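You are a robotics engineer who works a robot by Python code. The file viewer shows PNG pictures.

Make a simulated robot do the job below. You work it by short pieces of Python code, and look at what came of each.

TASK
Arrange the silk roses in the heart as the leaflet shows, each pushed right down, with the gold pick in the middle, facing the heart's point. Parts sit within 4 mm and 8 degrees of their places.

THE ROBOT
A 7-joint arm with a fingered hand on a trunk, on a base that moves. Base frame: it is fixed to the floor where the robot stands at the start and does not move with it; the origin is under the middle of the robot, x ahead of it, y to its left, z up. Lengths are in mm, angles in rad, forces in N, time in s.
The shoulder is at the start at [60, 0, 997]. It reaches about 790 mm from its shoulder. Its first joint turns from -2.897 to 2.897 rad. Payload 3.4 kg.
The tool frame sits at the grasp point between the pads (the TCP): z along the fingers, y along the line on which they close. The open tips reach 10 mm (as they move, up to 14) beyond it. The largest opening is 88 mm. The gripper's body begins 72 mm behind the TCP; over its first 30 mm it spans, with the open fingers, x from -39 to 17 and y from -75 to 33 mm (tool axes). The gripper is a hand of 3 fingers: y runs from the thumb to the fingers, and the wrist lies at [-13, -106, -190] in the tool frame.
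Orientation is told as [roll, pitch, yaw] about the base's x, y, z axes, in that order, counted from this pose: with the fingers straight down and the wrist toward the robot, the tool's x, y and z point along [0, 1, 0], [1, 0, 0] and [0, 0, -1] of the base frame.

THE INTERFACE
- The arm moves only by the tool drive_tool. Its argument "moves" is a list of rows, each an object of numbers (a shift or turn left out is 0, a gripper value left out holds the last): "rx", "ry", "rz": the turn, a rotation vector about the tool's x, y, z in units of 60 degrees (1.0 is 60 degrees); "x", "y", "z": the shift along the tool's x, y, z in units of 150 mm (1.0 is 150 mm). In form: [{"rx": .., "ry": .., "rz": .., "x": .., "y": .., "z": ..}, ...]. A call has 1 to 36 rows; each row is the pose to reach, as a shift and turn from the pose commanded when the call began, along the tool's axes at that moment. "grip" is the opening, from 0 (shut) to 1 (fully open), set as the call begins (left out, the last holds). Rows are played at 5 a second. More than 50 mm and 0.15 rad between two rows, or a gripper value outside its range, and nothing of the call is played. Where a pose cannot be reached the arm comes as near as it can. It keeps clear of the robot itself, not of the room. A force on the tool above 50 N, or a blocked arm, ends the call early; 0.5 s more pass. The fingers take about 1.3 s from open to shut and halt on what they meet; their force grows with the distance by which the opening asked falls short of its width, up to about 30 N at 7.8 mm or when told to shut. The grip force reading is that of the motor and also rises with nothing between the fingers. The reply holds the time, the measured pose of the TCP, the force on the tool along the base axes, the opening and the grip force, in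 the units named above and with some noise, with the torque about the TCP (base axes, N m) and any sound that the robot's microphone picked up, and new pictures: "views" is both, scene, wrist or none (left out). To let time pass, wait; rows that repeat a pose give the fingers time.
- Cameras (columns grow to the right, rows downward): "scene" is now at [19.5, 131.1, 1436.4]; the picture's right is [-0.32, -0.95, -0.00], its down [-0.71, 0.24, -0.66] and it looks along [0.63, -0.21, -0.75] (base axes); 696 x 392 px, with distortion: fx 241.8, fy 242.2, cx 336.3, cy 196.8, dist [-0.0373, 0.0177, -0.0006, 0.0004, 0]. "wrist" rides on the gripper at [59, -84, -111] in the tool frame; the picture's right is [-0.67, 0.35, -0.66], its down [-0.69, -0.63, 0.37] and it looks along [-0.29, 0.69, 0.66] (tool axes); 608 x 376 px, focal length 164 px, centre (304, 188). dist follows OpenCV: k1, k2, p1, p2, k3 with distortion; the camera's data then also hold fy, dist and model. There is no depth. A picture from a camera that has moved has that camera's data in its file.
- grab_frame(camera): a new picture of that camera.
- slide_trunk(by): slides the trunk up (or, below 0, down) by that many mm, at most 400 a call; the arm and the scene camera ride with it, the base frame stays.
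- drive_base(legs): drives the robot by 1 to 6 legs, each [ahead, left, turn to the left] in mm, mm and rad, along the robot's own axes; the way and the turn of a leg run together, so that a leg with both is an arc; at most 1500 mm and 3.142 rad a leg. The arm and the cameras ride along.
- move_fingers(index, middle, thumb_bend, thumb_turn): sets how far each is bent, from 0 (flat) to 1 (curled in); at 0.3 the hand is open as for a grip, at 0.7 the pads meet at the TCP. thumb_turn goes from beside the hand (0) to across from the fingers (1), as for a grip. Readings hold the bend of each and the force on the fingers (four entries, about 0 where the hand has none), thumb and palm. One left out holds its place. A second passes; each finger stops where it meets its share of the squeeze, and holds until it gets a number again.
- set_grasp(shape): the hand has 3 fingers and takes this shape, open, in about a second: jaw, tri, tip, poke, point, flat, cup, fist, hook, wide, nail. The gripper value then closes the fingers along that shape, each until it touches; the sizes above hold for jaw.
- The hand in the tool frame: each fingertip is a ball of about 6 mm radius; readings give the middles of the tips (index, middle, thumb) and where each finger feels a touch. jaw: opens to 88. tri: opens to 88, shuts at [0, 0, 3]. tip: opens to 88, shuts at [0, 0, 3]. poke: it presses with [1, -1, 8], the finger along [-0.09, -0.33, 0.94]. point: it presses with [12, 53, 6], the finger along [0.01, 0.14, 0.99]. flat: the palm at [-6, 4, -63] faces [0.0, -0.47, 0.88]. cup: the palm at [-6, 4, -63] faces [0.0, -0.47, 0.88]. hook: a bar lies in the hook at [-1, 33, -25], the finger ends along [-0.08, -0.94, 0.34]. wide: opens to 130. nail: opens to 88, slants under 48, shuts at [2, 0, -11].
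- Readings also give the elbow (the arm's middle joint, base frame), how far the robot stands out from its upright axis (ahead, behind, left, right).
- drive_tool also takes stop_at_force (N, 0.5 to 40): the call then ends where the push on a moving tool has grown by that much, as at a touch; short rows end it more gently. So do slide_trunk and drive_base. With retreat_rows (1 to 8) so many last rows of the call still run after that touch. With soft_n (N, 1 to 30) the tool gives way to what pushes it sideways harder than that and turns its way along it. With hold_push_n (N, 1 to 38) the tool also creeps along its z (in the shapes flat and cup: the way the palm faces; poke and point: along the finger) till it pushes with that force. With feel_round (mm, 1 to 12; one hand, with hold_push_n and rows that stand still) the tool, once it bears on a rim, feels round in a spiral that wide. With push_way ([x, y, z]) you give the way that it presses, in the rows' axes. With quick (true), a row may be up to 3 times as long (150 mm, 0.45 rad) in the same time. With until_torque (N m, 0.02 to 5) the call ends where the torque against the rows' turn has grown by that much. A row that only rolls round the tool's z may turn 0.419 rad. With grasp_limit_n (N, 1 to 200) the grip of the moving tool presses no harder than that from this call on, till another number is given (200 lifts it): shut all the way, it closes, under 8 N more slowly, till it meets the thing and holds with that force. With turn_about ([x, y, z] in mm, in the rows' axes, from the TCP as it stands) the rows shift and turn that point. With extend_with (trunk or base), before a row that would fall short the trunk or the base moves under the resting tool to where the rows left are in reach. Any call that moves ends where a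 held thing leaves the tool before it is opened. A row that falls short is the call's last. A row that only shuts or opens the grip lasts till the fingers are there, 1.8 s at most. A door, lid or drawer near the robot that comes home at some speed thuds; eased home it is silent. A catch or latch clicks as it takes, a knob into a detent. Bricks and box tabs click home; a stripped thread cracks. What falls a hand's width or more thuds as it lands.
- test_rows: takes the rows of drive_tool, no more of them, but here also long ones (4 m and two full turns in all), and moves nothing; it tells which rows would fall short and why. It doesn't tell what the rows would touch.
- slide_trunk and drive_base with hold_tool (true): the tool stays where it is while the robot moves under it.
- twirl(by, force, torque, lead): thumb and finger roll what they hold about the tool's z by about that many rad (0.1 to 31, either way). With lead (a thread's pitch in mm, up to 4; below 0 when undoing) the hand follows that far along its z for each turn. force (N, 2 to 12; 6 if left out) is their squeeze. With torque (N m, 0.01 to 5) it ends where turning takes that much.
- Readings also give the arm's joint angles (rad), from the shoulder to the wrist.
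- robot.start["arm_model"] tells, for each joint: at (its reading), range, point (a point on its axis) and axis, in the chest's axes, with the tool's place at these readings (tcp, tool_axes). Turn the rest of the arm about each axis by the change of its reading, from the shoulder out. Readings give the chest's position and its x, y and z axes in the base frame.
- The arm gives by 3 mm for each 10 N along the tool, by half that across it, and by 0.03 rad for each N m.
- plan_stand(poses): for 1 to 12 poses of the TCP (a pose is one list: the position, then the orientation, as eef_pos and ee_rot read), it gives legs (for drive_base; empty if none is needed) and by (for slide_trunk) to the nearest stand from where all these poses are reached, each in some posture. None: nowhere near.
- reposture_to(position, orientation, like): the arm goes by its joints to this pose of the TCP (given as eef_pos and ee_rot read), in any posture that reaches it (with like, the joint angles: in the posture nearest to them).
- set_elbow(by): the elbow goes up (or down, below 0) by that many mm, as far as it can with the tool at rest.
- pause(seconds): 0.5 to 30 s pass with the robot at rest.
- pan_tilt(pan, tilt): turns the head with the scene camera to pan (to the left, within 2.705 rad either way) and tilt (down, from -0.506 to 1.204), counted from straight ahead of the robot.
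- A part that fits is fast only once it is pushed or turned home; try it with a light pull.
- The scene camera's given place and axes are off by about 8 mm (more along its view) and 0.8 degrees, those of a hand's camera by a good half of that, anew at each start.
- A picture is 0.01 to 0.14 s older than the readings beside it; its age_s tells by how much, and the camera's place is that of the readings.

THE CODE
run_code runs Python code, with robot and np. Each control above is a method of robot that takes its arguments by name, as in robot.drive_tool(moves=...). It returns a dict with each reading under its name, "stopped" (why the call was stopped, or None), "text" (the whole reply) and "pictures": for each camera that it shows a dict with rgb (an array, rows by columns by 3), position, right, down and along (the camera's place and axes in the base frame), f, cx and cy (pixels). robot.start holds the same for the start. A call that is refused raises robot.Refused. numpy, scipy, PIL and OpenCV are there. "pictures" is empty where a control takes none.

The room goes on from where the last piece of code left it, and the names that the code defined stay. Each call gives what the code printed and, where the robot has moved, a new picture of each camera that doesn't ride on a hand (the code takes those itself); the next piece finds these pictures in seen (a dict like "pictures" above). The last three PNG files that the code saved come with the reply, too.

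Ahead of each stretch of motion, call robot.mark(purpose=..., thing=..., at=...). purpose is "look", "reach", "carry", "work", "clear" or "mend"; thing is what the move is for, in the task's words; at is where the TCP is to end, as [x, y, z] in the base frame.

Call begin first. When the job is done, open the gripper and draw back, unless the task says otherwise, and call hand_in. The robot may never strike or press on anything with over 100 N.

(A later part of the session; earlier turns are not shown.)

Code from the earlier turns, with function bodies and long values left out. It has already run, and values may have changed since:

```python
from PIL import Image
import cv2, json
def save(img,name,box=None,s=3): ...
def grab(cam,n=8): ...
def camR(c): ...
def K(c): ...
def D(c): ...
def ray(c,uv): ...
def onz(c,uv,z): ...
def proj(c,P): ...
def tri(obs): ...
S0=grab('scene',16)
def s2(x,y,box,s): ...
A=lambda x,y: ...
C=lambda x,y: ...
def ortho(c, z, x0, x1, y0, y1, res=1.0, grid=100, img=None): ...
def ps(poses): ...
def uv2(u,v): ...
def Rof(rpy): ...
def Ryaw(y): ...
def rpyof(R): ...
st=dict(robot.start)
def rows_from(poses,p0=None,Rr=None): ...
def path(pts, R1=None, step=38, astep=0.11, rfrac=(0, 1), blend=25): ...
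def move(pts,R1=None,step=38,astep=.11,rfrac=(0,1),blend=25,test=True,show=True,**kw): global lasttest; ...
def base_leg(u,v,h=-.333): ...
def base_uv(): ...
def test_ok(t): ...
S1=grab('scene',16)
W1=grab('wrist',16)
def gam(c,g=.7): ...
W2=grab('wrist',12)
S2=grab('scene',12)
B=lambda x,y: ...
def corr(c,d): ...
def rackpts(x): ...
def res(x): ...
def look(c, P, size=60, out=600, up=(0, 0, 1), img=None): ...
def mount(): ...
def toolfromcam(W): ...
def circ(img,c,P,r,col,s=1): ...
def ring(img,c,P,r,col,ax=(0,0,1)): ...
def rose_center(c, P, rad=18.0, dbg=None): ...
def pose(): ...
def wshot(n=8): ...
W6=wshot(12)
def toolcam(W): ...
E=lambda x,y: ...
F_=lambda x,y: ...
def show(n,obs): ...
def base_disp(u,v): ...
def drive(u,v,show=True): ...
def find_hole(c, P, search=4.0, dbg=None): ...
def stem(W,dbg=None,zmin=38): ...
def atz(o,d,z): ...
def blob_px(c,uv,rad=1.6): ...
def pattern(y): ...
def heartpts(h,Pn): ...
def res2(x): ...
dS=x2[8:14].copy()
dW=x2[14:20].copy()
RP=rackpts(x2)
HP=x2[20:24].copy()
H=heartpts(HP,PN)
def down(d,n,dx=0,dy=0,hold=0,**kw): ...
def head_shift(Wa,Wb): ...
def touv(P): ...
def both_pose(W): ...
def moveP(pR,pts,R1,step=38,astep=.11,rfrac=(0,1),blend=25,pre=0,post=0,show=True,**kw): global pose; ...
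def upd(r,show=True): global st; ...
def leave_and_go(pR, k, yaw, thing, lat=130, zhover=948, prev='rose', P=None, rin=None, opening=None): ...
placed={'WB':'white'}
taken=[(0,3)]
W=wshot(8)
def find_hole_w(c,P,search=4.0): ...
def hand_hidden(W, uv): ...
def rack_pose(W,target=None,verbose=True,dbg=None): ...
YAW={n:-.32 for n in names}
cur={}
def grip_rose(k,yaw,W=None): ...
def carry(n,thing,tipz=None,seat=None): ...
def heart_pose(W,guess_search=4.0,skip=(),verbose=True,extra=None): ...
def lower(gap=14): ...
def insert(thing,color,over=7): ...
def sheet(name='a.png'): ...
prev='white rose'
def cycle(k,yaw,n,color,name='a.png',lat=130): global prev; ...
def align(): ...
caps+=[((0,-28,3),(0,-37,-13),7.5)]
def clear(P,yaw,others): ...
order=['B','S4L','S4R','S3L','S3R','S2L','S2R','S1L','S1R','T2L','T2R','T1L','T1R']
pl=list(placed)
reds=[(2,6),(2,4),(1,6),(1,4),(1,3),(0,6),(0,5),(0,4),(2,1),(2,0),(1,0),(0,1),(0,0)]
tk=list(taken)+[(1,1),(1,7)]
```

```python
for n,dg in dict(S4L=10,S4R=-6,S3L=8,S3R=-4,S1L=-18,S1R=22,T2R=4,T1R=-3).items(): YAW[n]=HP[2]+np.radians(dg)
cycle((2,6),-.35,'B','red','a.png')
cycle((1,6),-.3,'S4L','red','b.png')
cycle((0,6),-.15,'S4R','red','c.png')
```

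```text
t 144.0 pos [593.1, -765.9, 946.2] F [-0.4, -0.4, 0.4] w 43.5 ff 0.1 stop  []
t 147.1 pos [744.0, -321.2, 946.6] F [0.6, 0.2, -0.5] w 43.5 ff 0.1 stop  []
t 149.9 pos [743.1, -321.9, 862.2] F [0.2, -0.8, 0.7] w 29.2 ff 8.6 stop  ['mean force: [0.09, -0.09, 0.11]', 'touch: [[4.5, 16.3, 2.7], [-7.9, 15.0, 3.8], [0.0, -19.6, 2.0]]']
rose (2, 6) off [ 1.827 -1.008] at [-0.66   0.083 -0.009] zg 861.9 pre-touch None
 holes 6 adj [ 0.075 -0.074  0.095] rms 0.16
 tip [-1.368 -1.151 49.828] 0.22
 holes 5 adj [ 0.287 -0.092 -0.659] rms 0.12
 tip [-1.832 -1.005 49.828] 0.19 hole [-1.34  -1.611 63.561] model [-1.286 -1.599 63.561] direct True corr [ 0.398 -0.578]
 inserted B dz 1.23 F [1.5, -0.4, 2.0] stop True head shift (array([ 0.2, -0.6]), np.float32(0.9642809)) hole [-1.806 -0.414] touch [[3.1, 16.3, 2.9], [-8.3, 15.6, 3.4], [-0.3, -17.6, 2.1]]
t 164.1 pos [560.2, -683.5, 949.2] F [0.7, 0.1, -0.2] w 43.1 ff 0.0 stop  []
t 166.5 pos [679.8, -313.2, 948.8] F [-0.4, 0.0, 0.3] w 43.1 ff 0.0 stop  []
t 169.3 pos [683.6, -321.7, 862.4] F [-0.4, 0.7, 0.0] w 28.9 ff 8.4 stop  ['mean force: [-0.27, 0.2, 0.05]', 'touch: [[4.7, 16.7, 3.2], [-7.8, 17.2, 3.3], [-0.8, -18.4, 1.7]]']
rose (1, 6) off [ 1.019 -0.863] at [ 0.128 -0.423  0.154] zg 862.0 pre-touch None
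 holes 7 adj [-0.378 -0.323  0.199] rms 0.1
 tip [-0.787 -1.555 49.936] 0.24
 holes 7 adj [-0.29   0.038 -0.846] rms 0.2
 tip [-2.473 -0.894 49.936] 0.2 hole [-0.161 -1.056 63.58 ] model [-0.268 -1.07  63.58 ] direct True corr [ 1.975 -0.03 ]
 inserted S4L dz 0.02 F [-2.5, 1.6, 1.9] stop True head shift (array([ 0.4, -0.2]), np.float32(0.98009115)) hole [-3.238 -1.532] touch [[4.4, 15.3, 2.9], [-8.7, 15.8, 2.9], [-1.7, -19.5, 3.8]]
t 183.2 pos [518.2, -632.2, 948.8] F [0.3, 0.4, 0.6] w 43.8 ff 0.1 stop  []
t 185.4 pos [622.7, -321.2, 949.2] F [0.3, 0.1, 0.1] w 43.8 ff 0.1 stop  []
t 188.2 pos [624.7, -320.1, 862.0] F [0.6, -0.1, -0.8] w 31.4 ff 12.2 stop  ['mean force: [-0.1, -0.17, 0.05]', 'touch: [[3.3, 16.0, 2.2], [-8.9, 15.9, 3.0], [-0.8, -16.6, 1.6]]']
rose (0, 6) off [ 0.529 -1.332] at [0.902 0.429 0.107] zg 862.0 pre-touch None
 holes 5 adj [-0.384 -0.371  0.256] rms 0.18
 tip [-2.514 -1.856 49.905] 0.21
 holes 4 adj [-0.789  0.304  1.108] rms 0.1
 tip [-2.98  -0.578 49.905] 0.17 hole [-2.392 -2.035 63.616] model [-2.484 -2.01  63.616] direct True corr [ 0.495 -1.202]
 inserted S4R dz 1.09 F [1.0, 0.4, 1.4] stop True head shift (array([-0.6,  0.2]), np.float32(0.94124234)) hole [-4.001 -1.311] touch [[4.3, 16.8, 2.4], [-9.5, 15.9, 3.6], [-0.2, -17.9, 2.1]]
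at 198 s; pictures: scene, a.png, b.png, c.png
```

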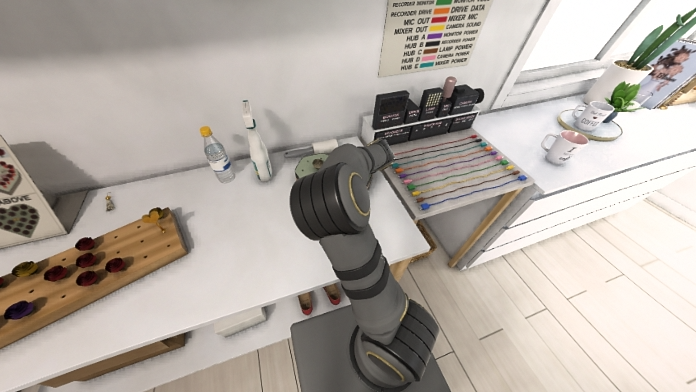

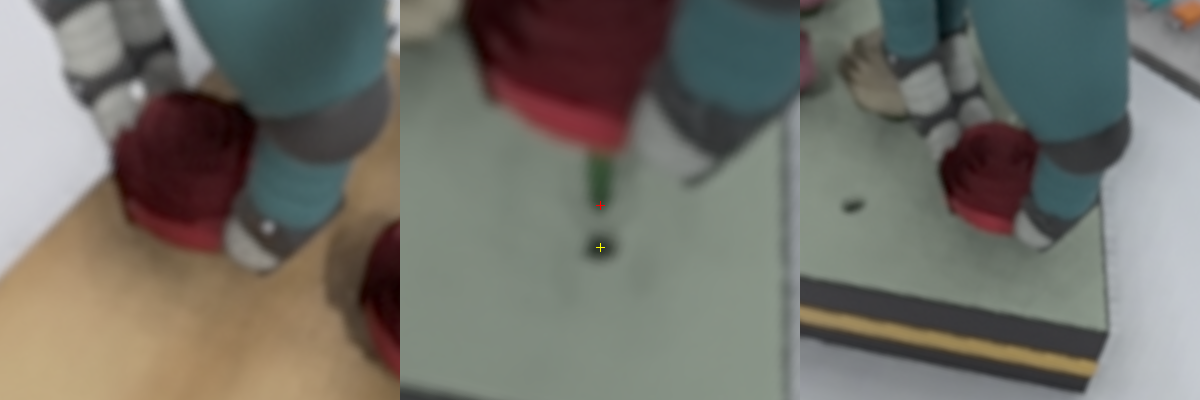

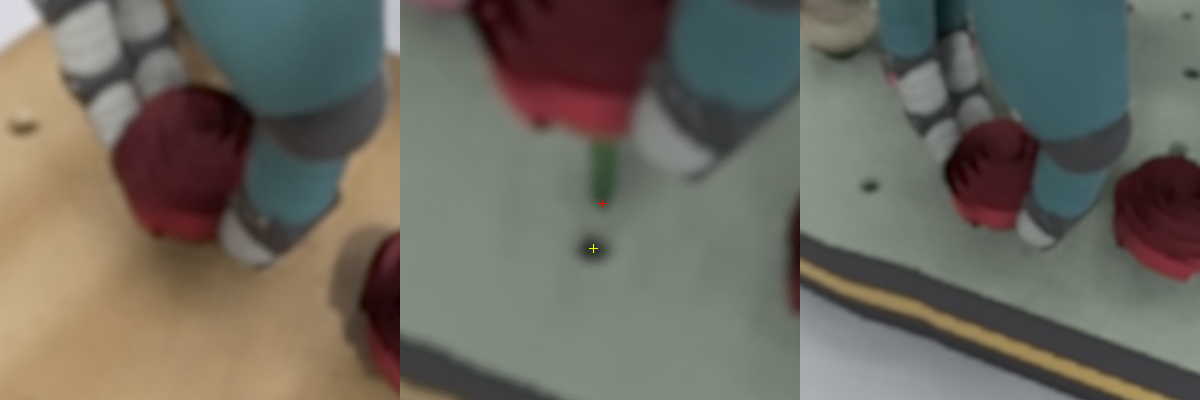

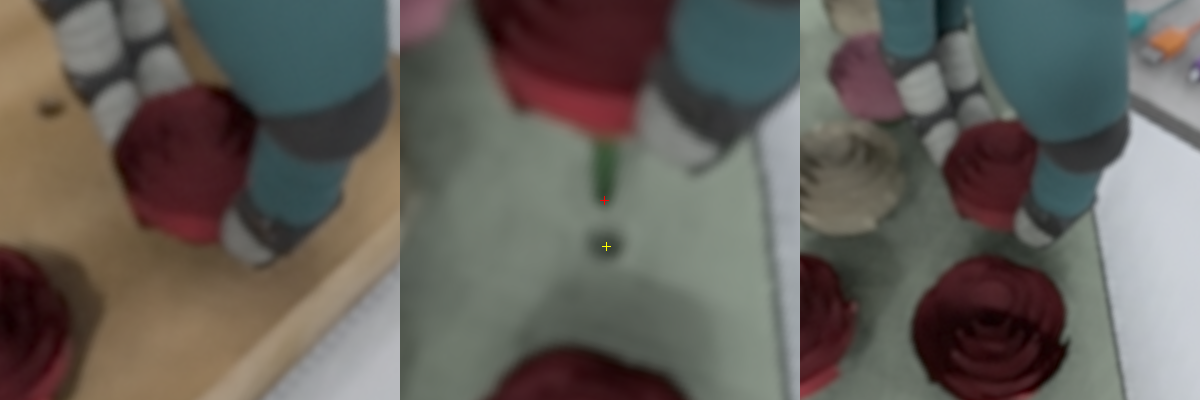

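```python
cycle((0,5),-.33,'S3L','red','a.png')
cycle((2,4),-.38,'S3R','red','b.png')
cycle((1,4),-.38,'S2L','red','c.png')
```

```text
t 202.1 pos [477.8, -703.5, 947.8] F [-0.3, 0.1, 0.2] w 43.4 ff 0.0 stop  []
t 205.2 pos [626.3, -258.5, 948.4] F [0.2, 0.3, 0.1] w 43.4 ff 0.1 stop  []
t 207.9 pos [623.8, -261.6, 863.2] F [0.5, -1.0, 0.1] w 29.0 ff 11.3 stop  ['mean force: [0.05, 0.11, -0.04]', 'touch: [[5.1, 18.0, 2.7], [-7.8, 17.0, 4.2], [0.4, -16.9, 2.1]]']
rose (0, 5) off [ 0.349 -1.05 ] at [0.255 0.052 0.661] zg 862.4 pre-touch None
 holes 6 adj [-0.629  0.084 -0.606] rms 0.12
 tip [-1.298 -0.272 50.275] 0.22
 holes 6 adj [ 0.167  0.198 -0.386] rms 0.19
 tip [-1.536 -0.334 50.275] 0.2 hole [-1.535  0.174 64.324] model [-1.778  0.145 64.323] direct True corr [-0.047  0.495]
 inserted S3L dz 0.24 F [-1.2, 0.9, 2.2] stop True head shift (array([0.2, 0.2]), np.float32(0.9845527)) hole [-0.937 -0.959] touch [[5.0, 15.8, 3.5], [-7.8, 16.6, 2.7], [0.0, -18.1, 3.0]]
t 221.3 pos [590.8, -659.0, 948.6] F [-0.7, -0.1, -0.3] w 44.2 ff 0.0 stop  []
t 224.4 pos [742.6, -201.5, 946.1] F [0.1, -0.5, -0.2] w 44.2 ff 0.0 stop  []
t 227.3 pos [742.5, -201.4, 862.8] F [0.1, -0.9, -1.1] w 28.1 ff 11.5 stop  ['mean force: [-0.01, 0.04, 0.08]', 'touch: [[3.0, 16.6, 2.6], [-7.6, 16.8, 2.5], [-0.6, -16.4, 3.1]]']
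rose (2, 4) off [ 1.205 -0.839] at [-0.485 -0.109  1.216] zg 862.7 pre-touch None
 holes 6 adj [-0.374 -0.13   0.286] rms 0.24
 tip [-1.696 -0.726 50.645] 0.22
 holes 4 adj [-0.383 -0.705  0.399] rms 0.15
 tip [-1.699 -0.705 50.645] 0.2 hole [-0.777 -1.188 64.175] model [-0.81  -1.087 64.176] direct True corr [ 0.921 -0.479]
 inserted S3R dz 0.47 F [-0.6, 0.4, 1.8] stop True head shift (array([-0.4,  0.4]), np.float32(0.9448305)) hole [-3.163 -1.033] touch [[2.8, 17.5, 3.3], [-7.4, 16.1, 2.7], [-1.1, -17.5, 2.5]]
t 242.0 pos [491.7, -748.8, 948.3] F [0.7, 1.0, -0.5] w 44.0 ff 0.2 stop  []
t 245.3 pos [685.7, -205.0, 948.9] F [1.0, 0.7, -0.5] w 44.0 ff 0.0 stop  []
t 248.2 pos [685.3, -201.1, 863.3] F [0.1, -0.6, 0.1] w 28.3 ff 12.0 stop  ['mean force: [-0.05, -0.04, -0.1]', 'touch: [[4.2, 15.8, 2.6], [-9.2, 16.8, 2.7], [-1.2, -18.5, 2.1]]']
rose (1, 4) off [ 1.049 -0.829] at [0.379 0.797 0.674] zg 862.4 pre-touch None
 holes 4 adj [-0.59  -0.166 -0.291] rms 0.19
 tip [-1.599 -1.127 50.283] 0.23
 holes 3 adj [ 0.881  0.73  -0.441] rms 0.09
 tip [-1.744 -0.858 50.283] 0.21 hole [-0.802 -2.289 63.662] model [-0.933 -2.186 63.663] direct True corr [ 0.913 -1.377]
 inserted S2L dz 0.97 F [-0.8, 1.6, 2.6] stop True head shift (array([-0.2,  0.6]), np.float32(0.9862741)) hole [-2.079 -0.415] touch [[4.9, 14.9, 2.8], [-7.5, 15.9, 3.6], [0.5, -18.9, 2.4]]
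at 258 s; pictures: scene, a.png, b.png, c.png
```

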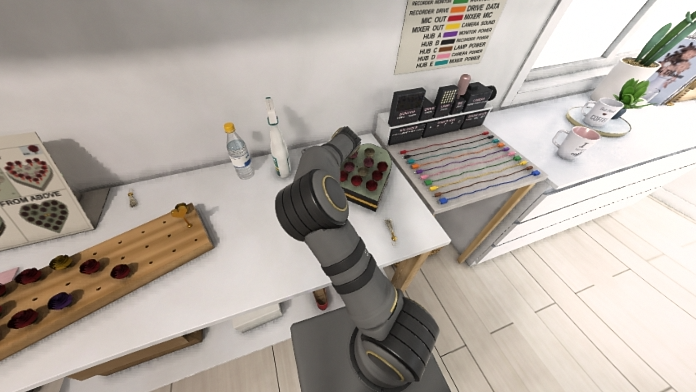

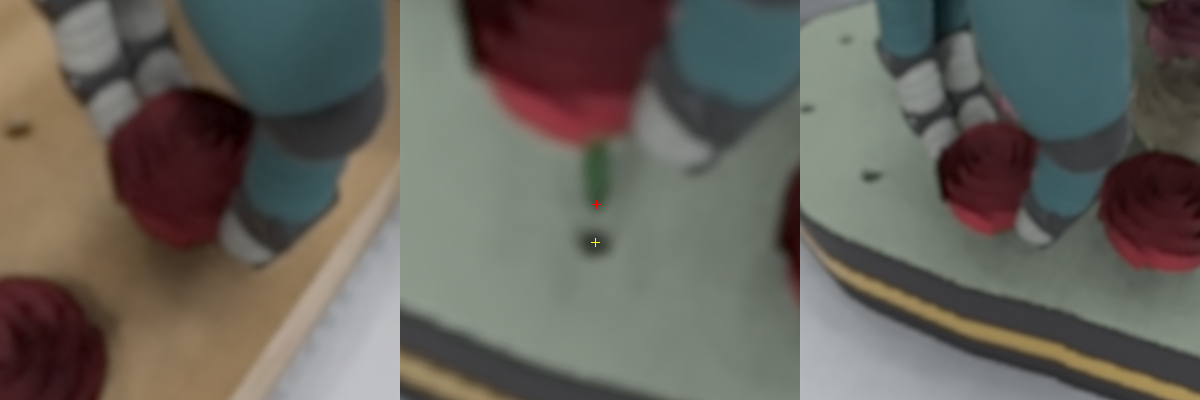

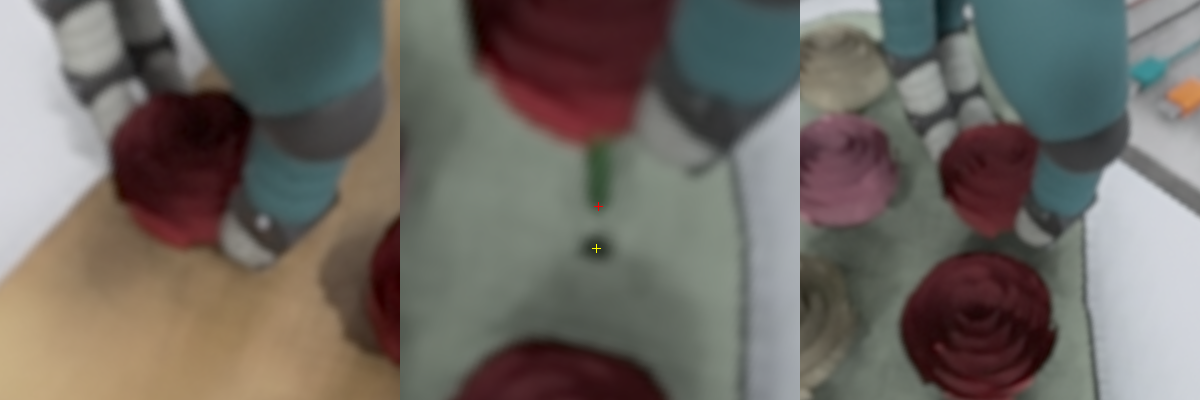

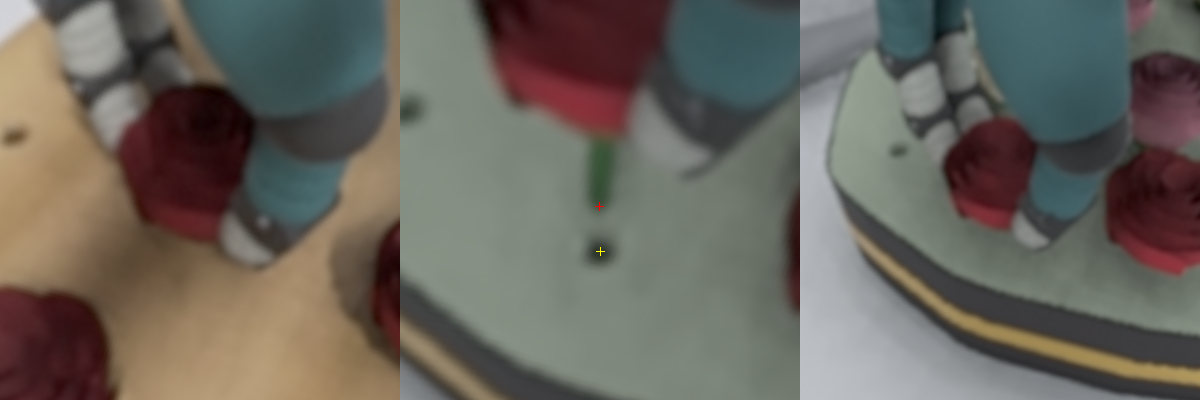

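```python
S8=grab('scene',10)
cs=[corr(S2,dS),corr(S8,dS),corr(S0,dS)]
ims=[]
for c in cs:
    q=look(c,np.r_[uv2(1000,-900),880],500,460);im=gam(q,1.)
    for z in (808,900,1000):
        P=[np.r_[uv2(u,v),z] for u,v in ((850,-880),(1020,-880),(1020,-700))]
        cv2.polylines(im,[proj(q,P).astype(np.int32)],False,(255,0,0),1)
    ims.append(im)
Image.fromarray(np.hstack(ims)).save('a.png')
Image.fromarray(ortho(corr(S8,dS),808,400,900,-1350,-750,.6,100,gam(S8,1.3))).save('b.png')
```

```text
at 258 s; pictures: a.png, b.png
```

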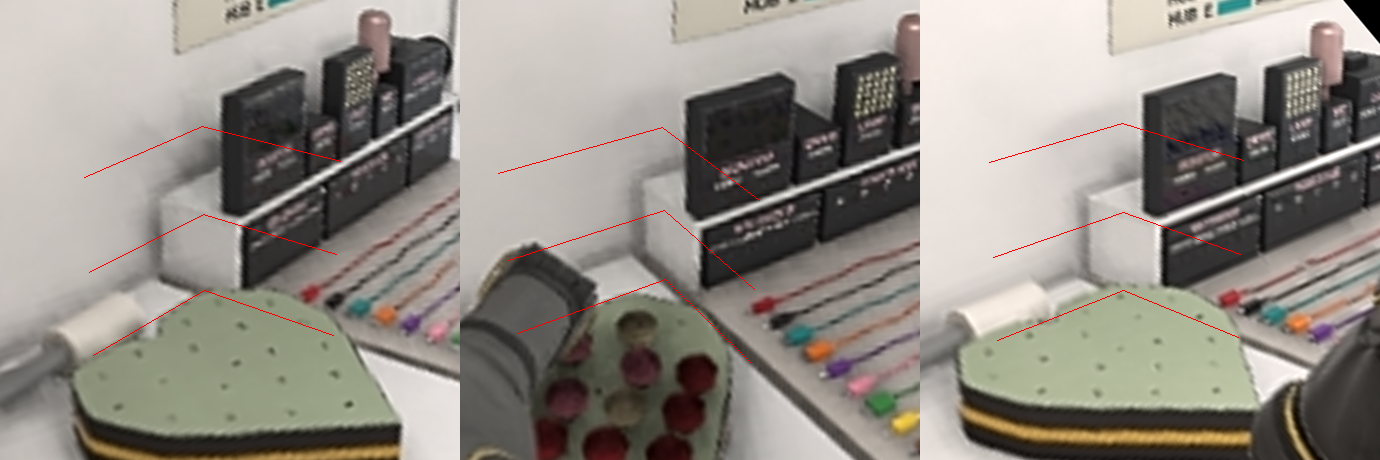

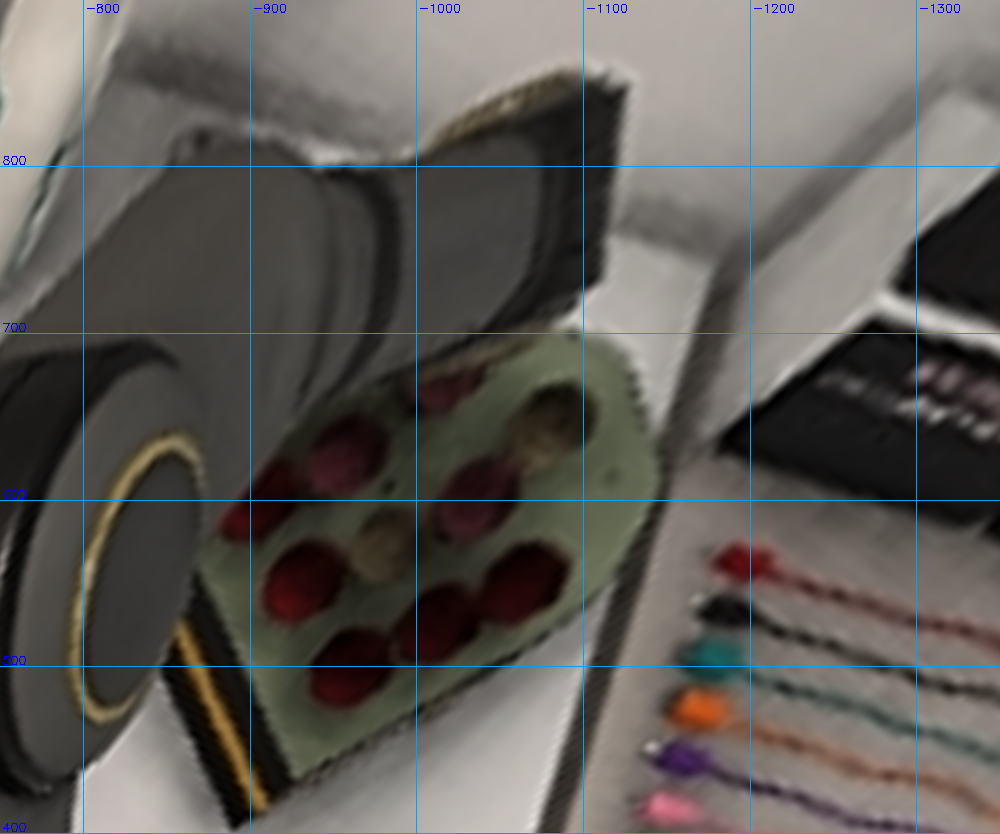

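```python
cycle((0,4),-.33,'S2R','red','a.png')
cycle((1,3),-.45,'S1L','red','b.png')
cycle((2,1),-.25,'S1R','red','c.png',lat=170)
```

```text
t 262.1 pos [483.4, -627.2, 947.0] F [-0.6, -0.4, -0.8] w 43.7 ff 0.0 stop  []
t 264.8 pos [623.8, -206.9, 946.6] F [0.3, 0.5, 0.3] w 43.7 ff 0.1 stop  []
t 267.6 pos [623.5, -200.2, 862.5] F [-0.5, -0.5, 0.4] w 29.8 ff 8.9 stop  ['mean force: [0.0, -0.05, 0.3]', 'touch: [[4.4, 16.8, 2.7], [-8.3, 17.1, 3.1], [1.1, -16.9, 1.2]]']
rose (0, 4) off [ 0.354 -0.779] at [-0.291  1.414  0.317] zg 862.1 pre-touch None
 holes 5 adj [-0.339 -0.704  0.795] rms 0.2
 tip [-3.777 -0.792 50.045] 0.18
 holes 4 adj [-0.143  0.242  0.829] rms 0.23
 tip [-4.026 -1.133 50.045] 0.17 hole [-4.116 -0.835 64.328] model [-4.165 -0.817 64.328] direct True corr [-0.14  0.23]
 inserted S2R dz 0.99 F [-1.4, -0.3, 0.7] stop True head shift (array([-0.2,  0.4]), np.float32(0.9403257)) hole [-3.522 -0.943] touch [[3.0, 16.4, 2.7], [-6.8, 15.5, 1.9], [0.0, -19.5, 2.1]]
t 285.1 pos [467.9, -771.4, 946.3] F [0.2, -0.8, -0.3] w 43.3 ff 0.0 stop  []
t 288.9 pos [680.2, -142.5, 946.6] F [0.2, -0.5, 0.0] w 43.3 ff 0.1 stop  []
t 291.6 pos [684.4, -141.3, 862.4] F [0.1, -0.2, 0.4] w 29.7 ff 8.0 stop  ['mean force: [-0.11, 0.0, 0.28]', 'touch: [[3.4, 17.9, 3.3], [-7.2, 16.8, 2.2], [0.1, -16.6, 2.8]]']
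rose (1, 3) off [2.31  0.245] at [-0.585  0.469  0.568] zg 862.3 pre-touch None
 holes 2 adj [-0.439  0.405 -0.495] rms 0.18
 tip [-0.271 -2.193 50.213] 0.72
 holes 1 adj [ 0.538  0.554 -0.221] rms 0.0
 tip [-2.65  -0.55  50.213] 0.18 hole [-0.737 -2.361 63.752] model [-0.672 -2.358 63.752] direct True corr [ 1.437 -1.483]
Traceback (most recent call last):
  File "code45", line 3, in <module>
    cycle((1,3),-.45,'S1L','red','b.png')
    ~~~~~^^^^^^^^^^^^^^^^^^^^^^^^^^^^^^^^
  File "code39", line 9, in cycle
    Image.fromarray(cur['im_align']).save(name);raise RuntimeError('alignment doubtful')
                                                ^^^^^^^^^^^^^^^^^^^^^^^^^^^^^^^^^^^^^^^^
RuntimeError: alignment doubtful
at 299 s; pictures: scene, a.png, b.png
```

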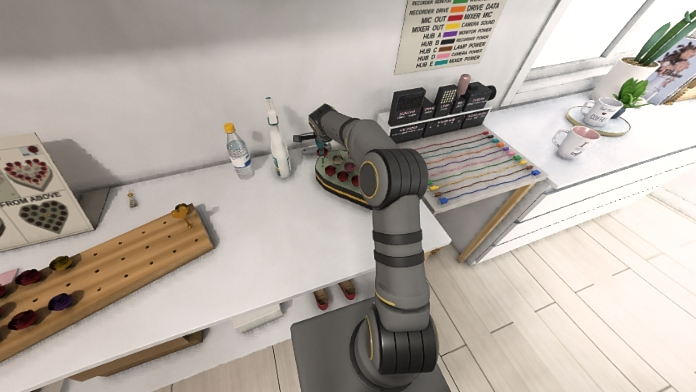

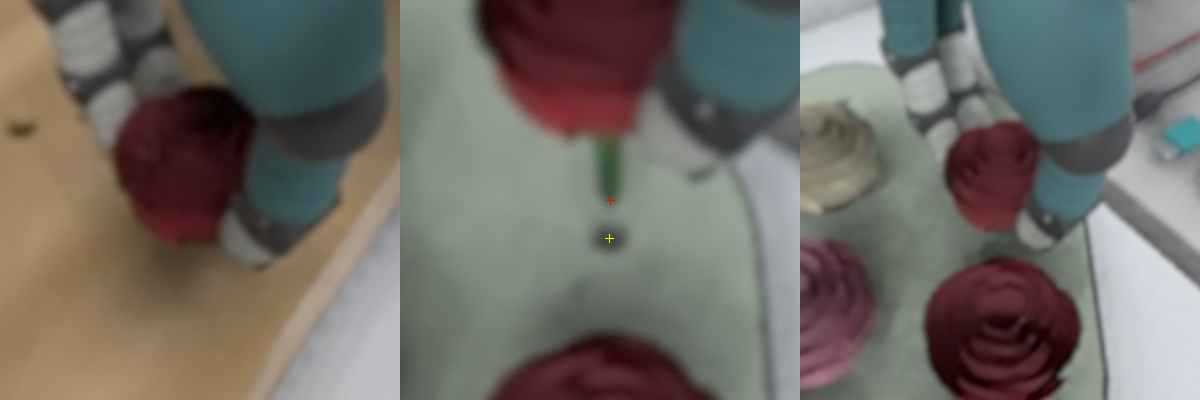

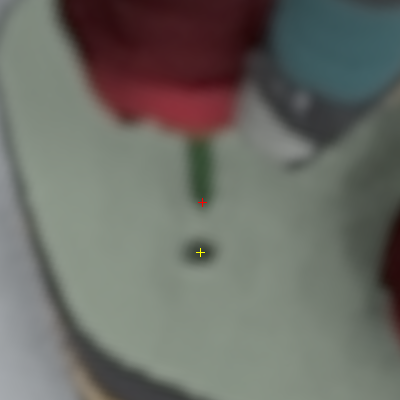

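```python
def lower(gap=14):
    n=cur['n'];W=wshot(8);p,R,q,obs=heart_pose(W);dbg=[];cur['Wh']=W;dflt=np.array([-2.3,-.7,cur['tipz']])
    try: o,d,pk=stem(W,dbg);tp=atz(o,d,cur['tipz'])
    except Exception as e: pk=0;tp=dflt
    print(' tip',tp,round(pk,2))
    if not .15<pk<.27 or np.linalg.norm(tp-dflt)>2.5: print(' tip: background unfit, default');tp=dflt;cur['tp0']=None
    else: cur['tp0']=tp
    Rp=Ryaw(YAW[n]);G=H[n]+[0,0,gap]-Rp@tp;lat=np.linalg.norm((G-p)[:2])
    moveP((p,R),[np.r_[G[:2],max(G[2]+45,p[2]-10-lat*.1)],G],Rp,step=26,blend=22,rfrac=(0,.5),show=False)
cur['tp0']=None
print(st['joint angles'],st['elbow'])
if align():
    ok=insert('red rose','red');sheet('a.png')
    if ok: cycle((2,1),-.25,'S1R','red','b.png',lat=170)
print(st['joint angles'],st['elbow'])
```

```text
[0.267, 0.663, 0.37, 1.299, -0.634, 0.651, 0.641] [258.7, -720.6, 1184.3]
 holes 1 adj [ 0.541  0.55  -0.217] rms 0.0
 tip [-2.634 -0.601 50.213] 0.18 hole [-0.736 -2.366 63.755] model [-0.67  -2.363 63.755] direct True corr [ 1.899 -1.765]
 inserted S1L dz -0.02 F [2.0, -0.3, 2.3] stop True head shift (array([-0.8,  0.6]), np.float32(0.9864934)) hole [-2.346 -0.901] touch [[4.1, 17.1, 3.0], [-6.8, 17.3, 2.3], [0.8, -17.1, 2.0]]
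t 306.2 pos [551.6, -605.0, 949.7] F [-0.4, 0.5, -0.7] w 42.8 ff 0.1 stop  []
t 309.7 pos [740.4, -21.8, 948.6] F [1.0, 0.1, 0.6] w 42.8 ff 0.0 stop  []
t 312.6 pos [743.2, -22.2, 860.7] F [0.3, -0.2, -0.1] w 29.9 ff 12.4 stop  ['mean force: [0.05, -0.09, -0.09]', 'touch: [[3.6, 16.9, 3.5], [-8.8, 16.8, 3.2], [0.1, -16.5, 1.9]]']
rose (2, 1) off [ 1.151 -1.62 ] at [-0.312 -0.207 -0.467] zg 861.6 pre-touch None
 holes 3 adj [-0.337 -0.815 -0.264] rms 0.11
 tip [-1.141 -2.467 49.523] 0.32
 tip: background unfit, default
 holes 2 adj [-1.238 -0.807 -0.219] rms 0.11
 tip [-2.638 -0.497 49.523] 0.2 hole [-1.858 -0.133 64.362] model [-1.911 -0.348 64.363] direct True corr [0.78  0.364]
 inserted S1R dz -0.21 F [0.0, -0.4, 2.2] stop True head shift (array([0. , 0.2]), np.float32(0.9316752)) hole [-4.49  -2.536] touch [[4.1, 14.7, 3.1], [-8.7, 16.0, 2.8], [-1.2, -18.2, 1.5]]
[0.524, 0.909, 0.422, 1.044, 0.136, 0.745, -0.826] [204.9, -937.9, 1135.1]
at 326 s; pictures: scene, a.png, b.png
```

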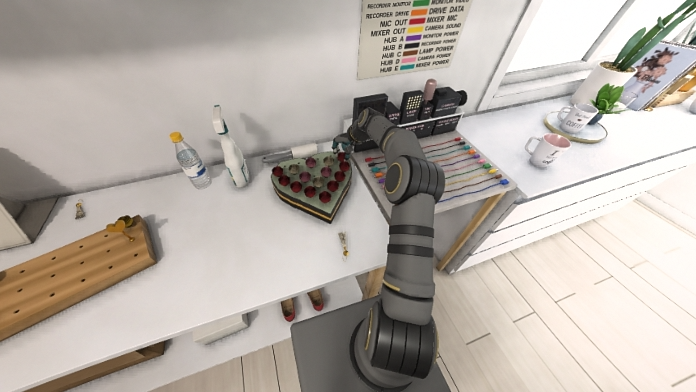

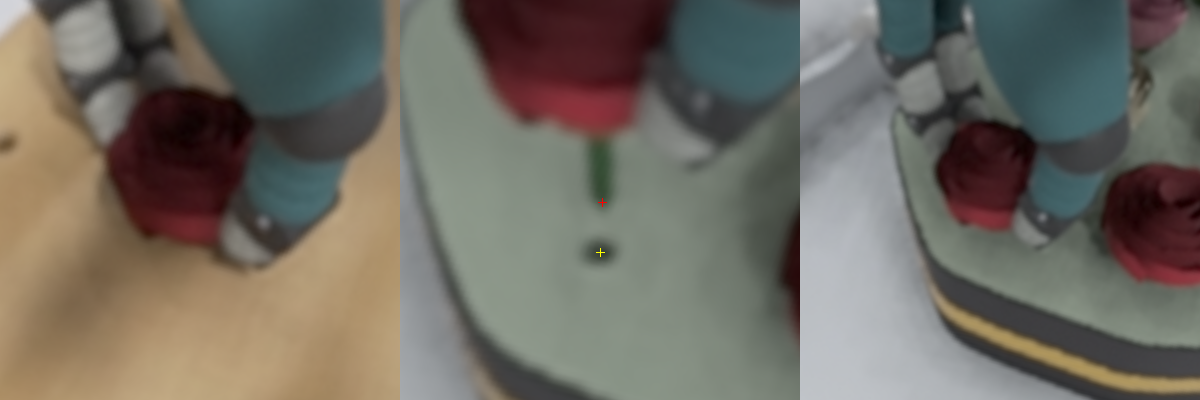

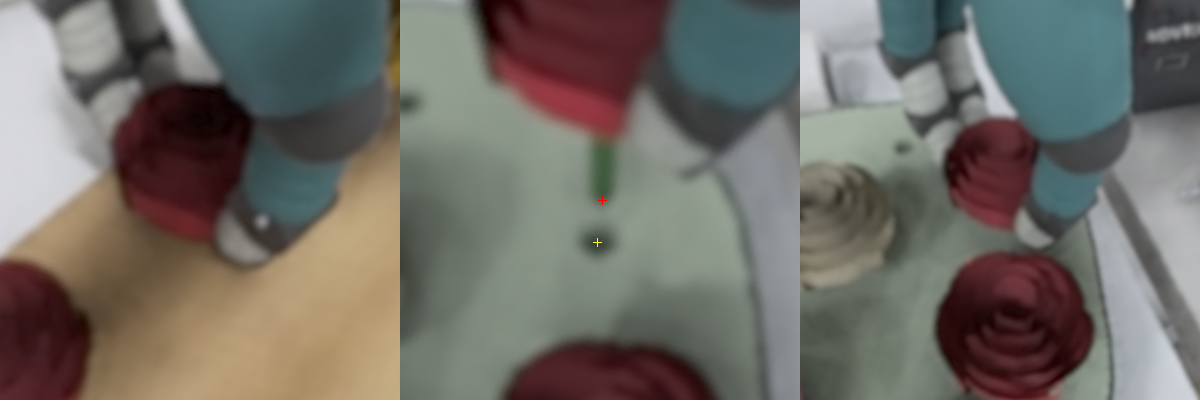

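```python
RU=220
cycle((2,0),-.38,'T2L','red','a.png',lat=200)
print(st['joint angles'],base_uv())
cycle((1,0),-.38,'T2R','red','b.png',lat=200)
print(st['joint angles'],base_uv())
```

```text
t 331.2 pos [502.5, -727.8, 948.8] F [-0.6, 0.5, 0.3] w 43.1 ff 0.0 stop  []
t 335.7 pos [739.9, 43.4, 948.7] F [0.7, 0.3, -0.1] w 43.1 ff 0.1 stop  []
t 338.6 pos [743.4, 37.8, 862.6] F [-0.4, 0.4, 1.3] w 30.9 ff 11.8 stop  ['mean force: [0.02, 0.08, -0.22]', 'touch: [[3.8, 17.7, 3.6], [-8.9, 16.2, 2.8], [0.1, -16.9, 1.3]]']
rose (2, 0) off [ 0.83  -1.064] at [-0.429 -0.605  0.01 ] zg 861.9 pre-touch None
 holes 0 adj [0. 0. 0.] rms None
 tip [-2.148 -0.505 49.84 ] 0.23
 holes 2 adj [ 0.334 -0.591 -0.471] rms 0.13
 tip [-2.923  0.178 49.84 ] 0.16 hole [-1.717 -1.819 62.968] model [-1.884 -1.683 62.968] direct True corr [ 1.052 -1.86 ]
 inserted T2L dz -1.4 F [-0.2, -0.2, 2.4] stop True head shift (array([ 0. , -0.2]), np.float32(0.94993824)) hole [-4.54  -0.176] touch [[3.9, 16.1, 3.3], [-9.7, 17.4, 2.0], [-2.0, -17.0, 1.9]]
[0.159, 0.911, 0.068, 0.976, 0.072, 0.62, -0.204] (np.float64(238.13008777438623), np.float64(-561.8233363759136), np.float64(-0.335))
t 355.5 pos [496.6, -557.7, 947.7] F [0.3, 0.6, 0.5] w 44.0 ff 0.0 stop  []
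t 359.1 pos [681.3, 37.4, 948.4] F [-0.7, 0.4, -0.7] w 44.0 ff 0.0 stop  []
t 361.8 pos [685.2, 37.8, 864.1] F [0.4, -0.1, 1.0] w 30.3 ff 11.9 stop  ['mean force: [-0.31, 0.03, 0.14]', 'touch: [[4.9, 18.4, 3.1], [-8.0, 16.9, 3.1], [-0.5, -16.4, 2.5]]']
rose (1, 0) off [-0.164 -0.88 ] at [-0.012 -0.505  1.73 ] zg 863.1 pre-touch None
 holes 1 adj [-0.149 -0.362 -0.077] rms 0.01
 tip [-0.163 -2.561 50.988] 0.55
 tip: background unfit, default
 holes 2 adj [ 0.497 -1.203  0.799] rms 0.13
 tip [-2.125 -0.081 50.988] 0.19 hole [-1.771 -1.332 64.25 ] model [-1.777 -1.54  64.25 ] direct True corr [ 0.354 -1.251]
 inserted T2R dz 0.63 F [0.3, -0.2, 2.1] stop True head shift (array([-0.4,  0. ]), np.float32(0.9512611)) hole [-1.583  0.096] touch [[3.4, 16.9, 3.1], [-6.1, 15.6, 2.5], [1.6, -18.0, 1.8]]
[0.099, 0.97, -0.18, 0.878, 0.466, 0.709, -0.52] (np.float64(239.88230177219046), np.float64(-709.1434631275083), np.float64(-0.335))
at 376 s; pictures: scene, a.png, b.png
```

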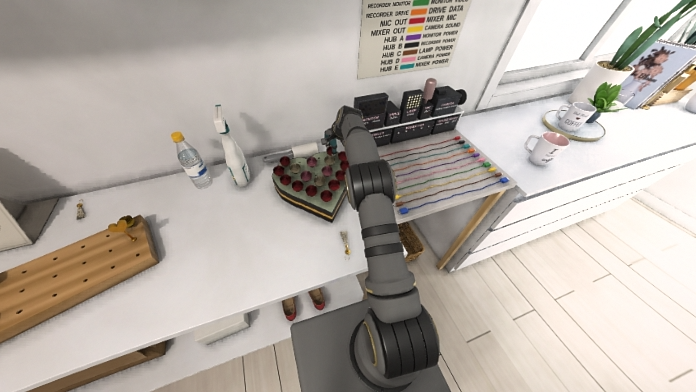

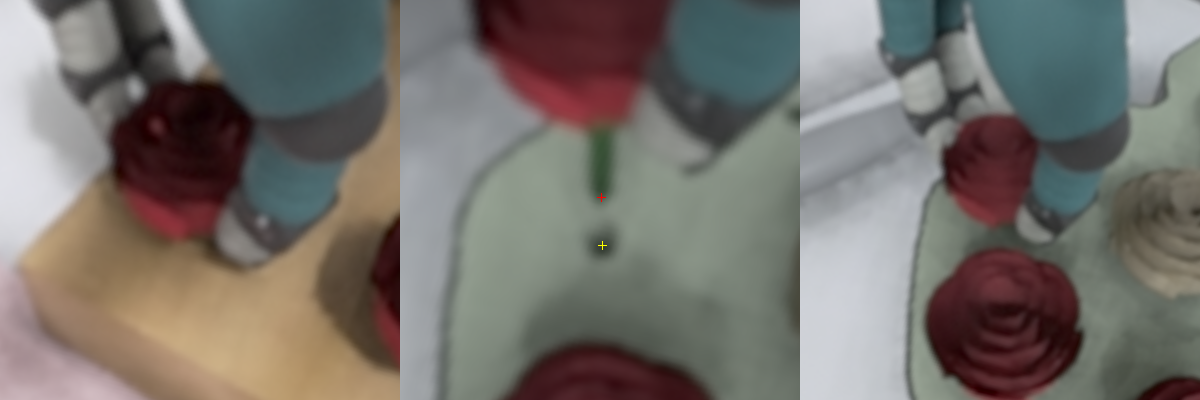

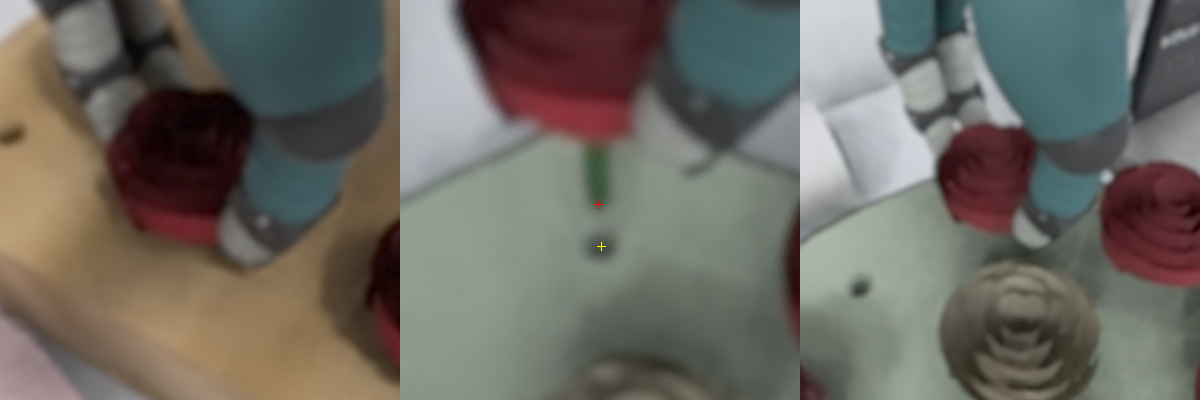

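```python
cycle((0,1),-.25,'T1L','red','a.png',lat=200)
cycle((0,0),-.25,'T1R','red','b.png',lat=220)
S9=grab('scene',12)
save(gam(S9),'c.png',(230,110,400,240),7)
```

```text
t 381.3 pos [413.9, -683.2, 950.1] F [-0.1, 0.0, 0.2] w 44.0 ff 0.0 stop  []
t 385.0 pos [628.0, -18.6, 948.7] F [0.2, 0.3, -1.0] w 44.0 ff 0.1 stop  []
t 387.8 pos [624.5, -22.0, 862.8] F [-0.3, -0.3, 0.3] w 30.5 ff 8.7 stop  ['mean force: [0.08, 0.05, 0.12]', 'touch: [[4.9, 16.4, 3.8], [-8.2, 15.8, 3.2], [1.3, -16.3, 1.9]]']
rose (0, 1) off [ 0.366 -1.14 ] at [-0.283 -0.462  0.775] zg 862.5 pre-touch None
 holes 0 adj [0. 0. 0.] rms None
 tip [ 0.086 -1.995 50.351] 0.34
 tip: background unfit, default
 holes 1 adj [ 0.236 -0.306  0.242] rms 0.02
 tip [-0.85  -0.283 50.351] 0.17 hole [-1.323 -1.7   63.318] model [-1.352 -1.671 63.318] direct True corr [-0.472 -1.417]
 inserted T1L dz 0.41 F [-0.1, -1.2, 2.3] stop True head shift (array([0. , 0.2]), np.float32(0.9478252)) hole [-0.279  1.273] touch [[4.6, 17.2, 3.3], [-8.2, 14.4, 3.3], [0.8, -18.3, 1.0]]
t 405.9 pos [432.2, -568.3, 947.9] F [-0.1, -0.3, -0.1] w 43.1 ff 0.1 stop  []
t 409.7 pos [624.6, 36.1, 947.1] F [0.3, -0.6, 0.9] w 43.1 ff 0.2 stop  []
t 413.0 pos [626.1, 37.4, 862.9] F [0.1, 0.5, 0.1] w 31.0 ff 11.4 stop  ['mean force: [-0.26, -0.06, 0.17]', 'touch: [[4.3, 17.0, 3.1], [-8.6, 17.2, 3.2], [-1.1, -17.1, 1.3]]']
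rose (0, 0) off [ 0.148 -1.251] at [ 0.453 -0.934  1.202] zg 862.7 pre-touch None
 holes 0 adj [ 0.  0. -0.] rms None
 tip [-0.676 -2.395 50.635] 0.33
 tip: background unfit, default
 holes 1 adj [ 1.124 -0.298  0.663] rms 0.05
 tip [-1.306 -0.472 50.635] 0.2 hole [-2.647 -2.203 62.724] model [-2.66  -2.118 62.724] direct True corr [-1.341 -1.731]
 inserted T1R dz -0.88 F [2.0, 1.2, 2.3] stop True head shift (array([-0.4, -0.2]), np.float32(0.92200184)) hole [-0.761  0.059] touch [[4.8, 15.8, 2.7], [-7.7, 15.7, 3.3], [0.3, -18.5, 3.1]]
at 427 s; pictures: scene, a.png, b.png, c.png
```

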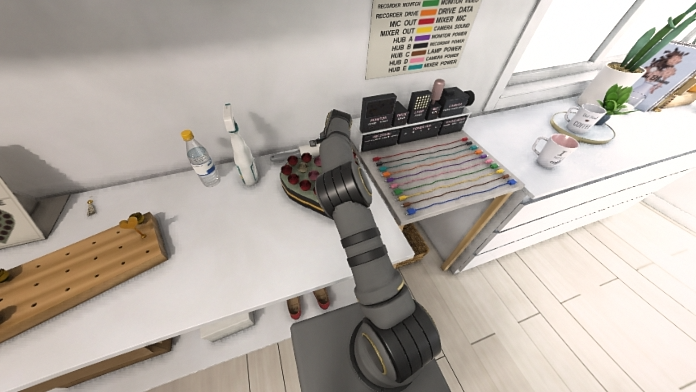

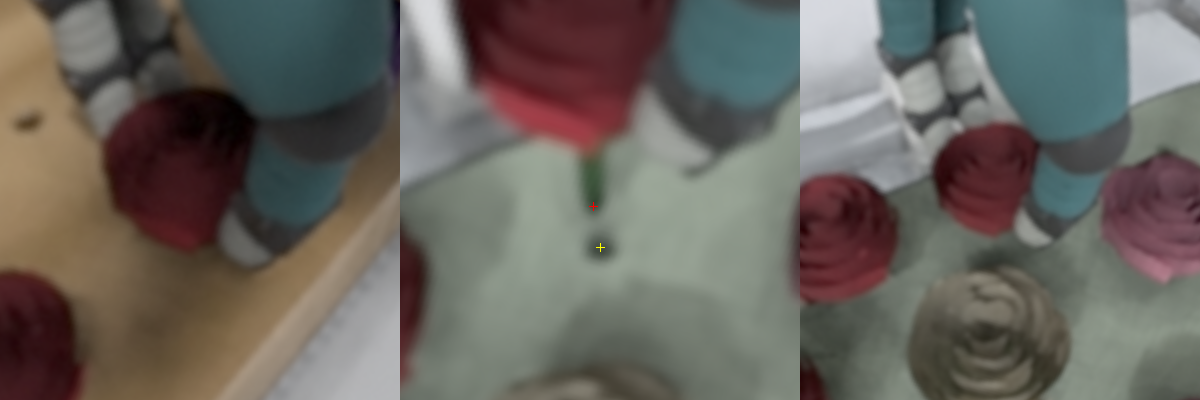

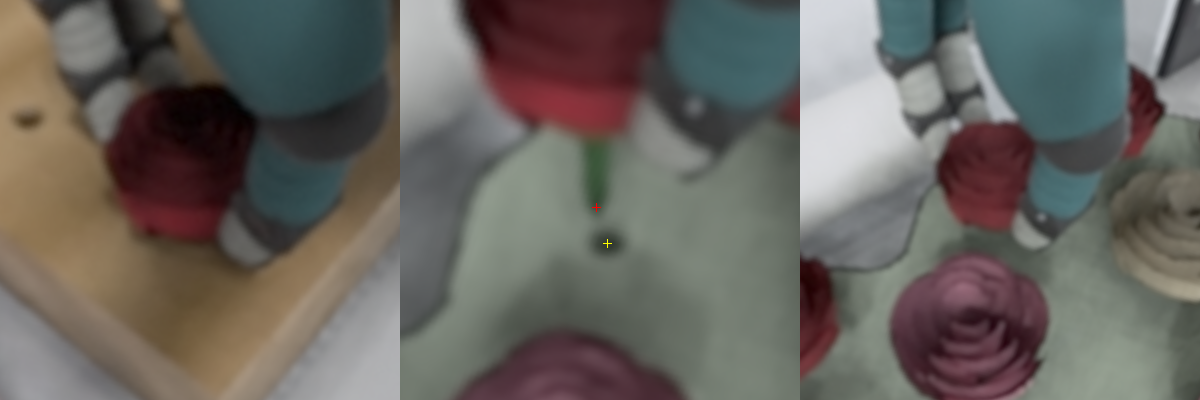

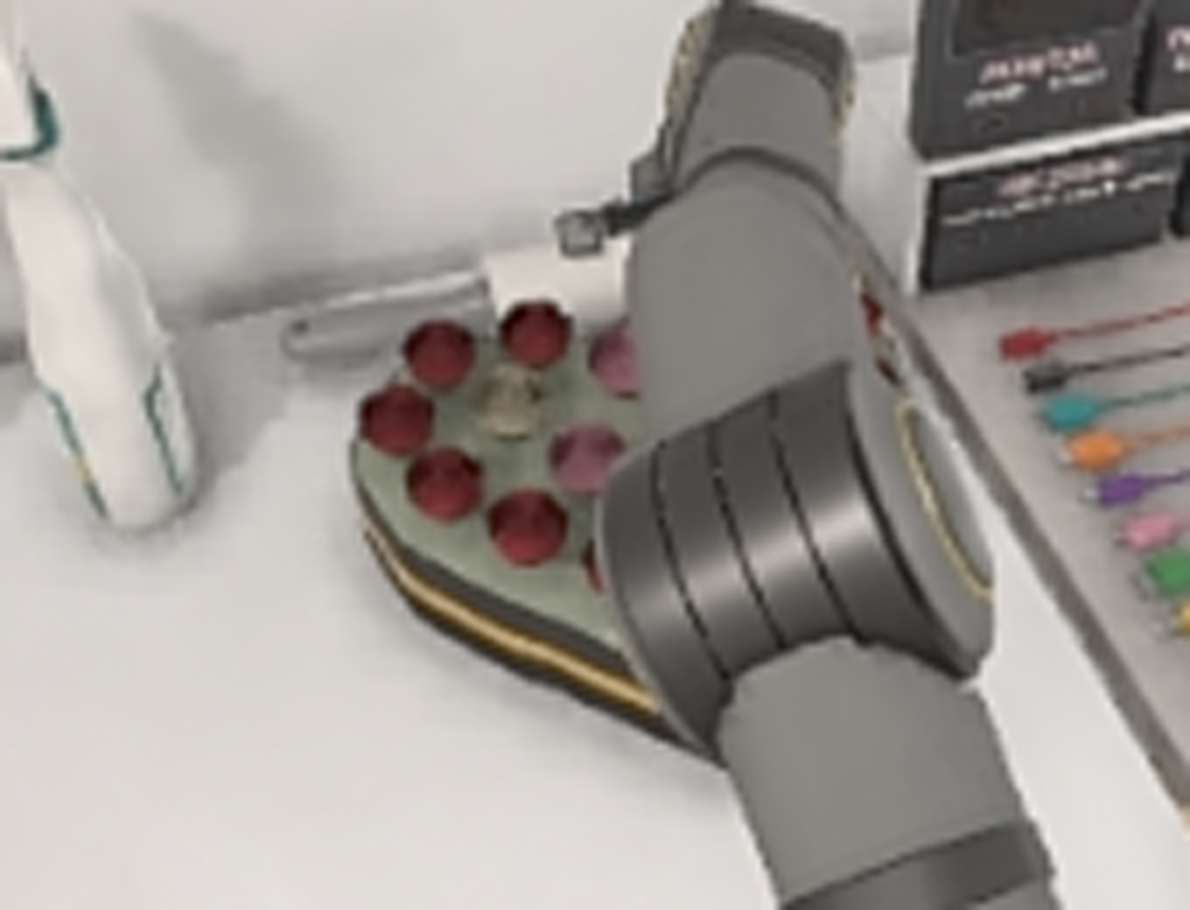

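```python
# leaflet plane from its corners
Lc=[]
for a,b in (((665,68),(1092,42)),((662,515),(1258,655)),((103,516),(365,868)),((50,66),(25,210))):
    P,e=tri([(corr(S0,dS),A(*a)),(corr(S1,dS),s2(*b,(85,95),7))]);Lc.append(P);print(P,np.round(e,1).tolist())
TR,BR,BL,TL=Lc
def rect(c,box=(0,1,0,1),w=660):
    ex=(BR-BL+TR-TL)/2;ey=(BL-TL+BR-TR)/2;o=np.mean(Lc,0)-ex/2-ey/2
    h=int(w*np.linalg.norm(ey)*(box[3]-box[2])/np.linalg.norm(ex)/(box[1]-box[0]))
    U,V=np.meshgrid(np.linspace(box[0],box[1],w),np.linspace(box[2],box[3],h));uv=proj(c,o+U.reshape(-1,1)*ex+V.reshape(-1,1)*ey).reshape(h,w,2).astype(np.float32)
    return cv2.remap(gam(c,.7),uv[...,0],uv[...,1],cv2.INTER_CUBIC)
Wl=cur['Wg']
Image.fromarray(np.vstack([np.hstack([rect(corr(S1,dS)),rect(corr(W2,dW))]),np.hstack([rect(corr(Wl,dW)),rect(corr(W,dW))])])).save('a.png')
PK=np.r_[RP['col'][:2],903]
cs=[corr(S9,dS),corr(S8,dS),corr(W1,dW),corr(W2,dW),corr(W6,dW),corr(S1,dS)]
ims=[]
for c in cs:
    q=look(c,PK,70,440);im=gam(q,.8)
    hs=np.array([(0,-18),(17,2),(18,10),(14,16),(8,17),(0,11),(-8,17),(-14,16),(-18,10),(-17,2),(0,-18)])
    for xx in (-4,4): cv2.polylines(im,[proj(q,PK+np.c_[np.full(len(hs),xx),hs]).round().astype(np.int32)],False,(255,0,0) if xx<0 else (0,0,255),1)
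    ims.append(im)
Image.fromarray(np.vstack([np.hstack(ims[:3]),np.hstack(ims[3:])])).save('b.png')
```

```text
[1016.196 -171.974 1066.467] [[0.0, 0.0], [-0.0, -0.0]]
[ 873.385 -124.873  813.181] [[0.1, 0.0], [-0.2, 0.0]]
[1008.668  270.358  804.275] [[0.1, 0.0], [-0.1, -0.0]]
[1140.382  224.126 1067.554] [[-0.1, -0.1], [0.2, 0.1]]
at 427 s; pictures: a.png, b.png
```

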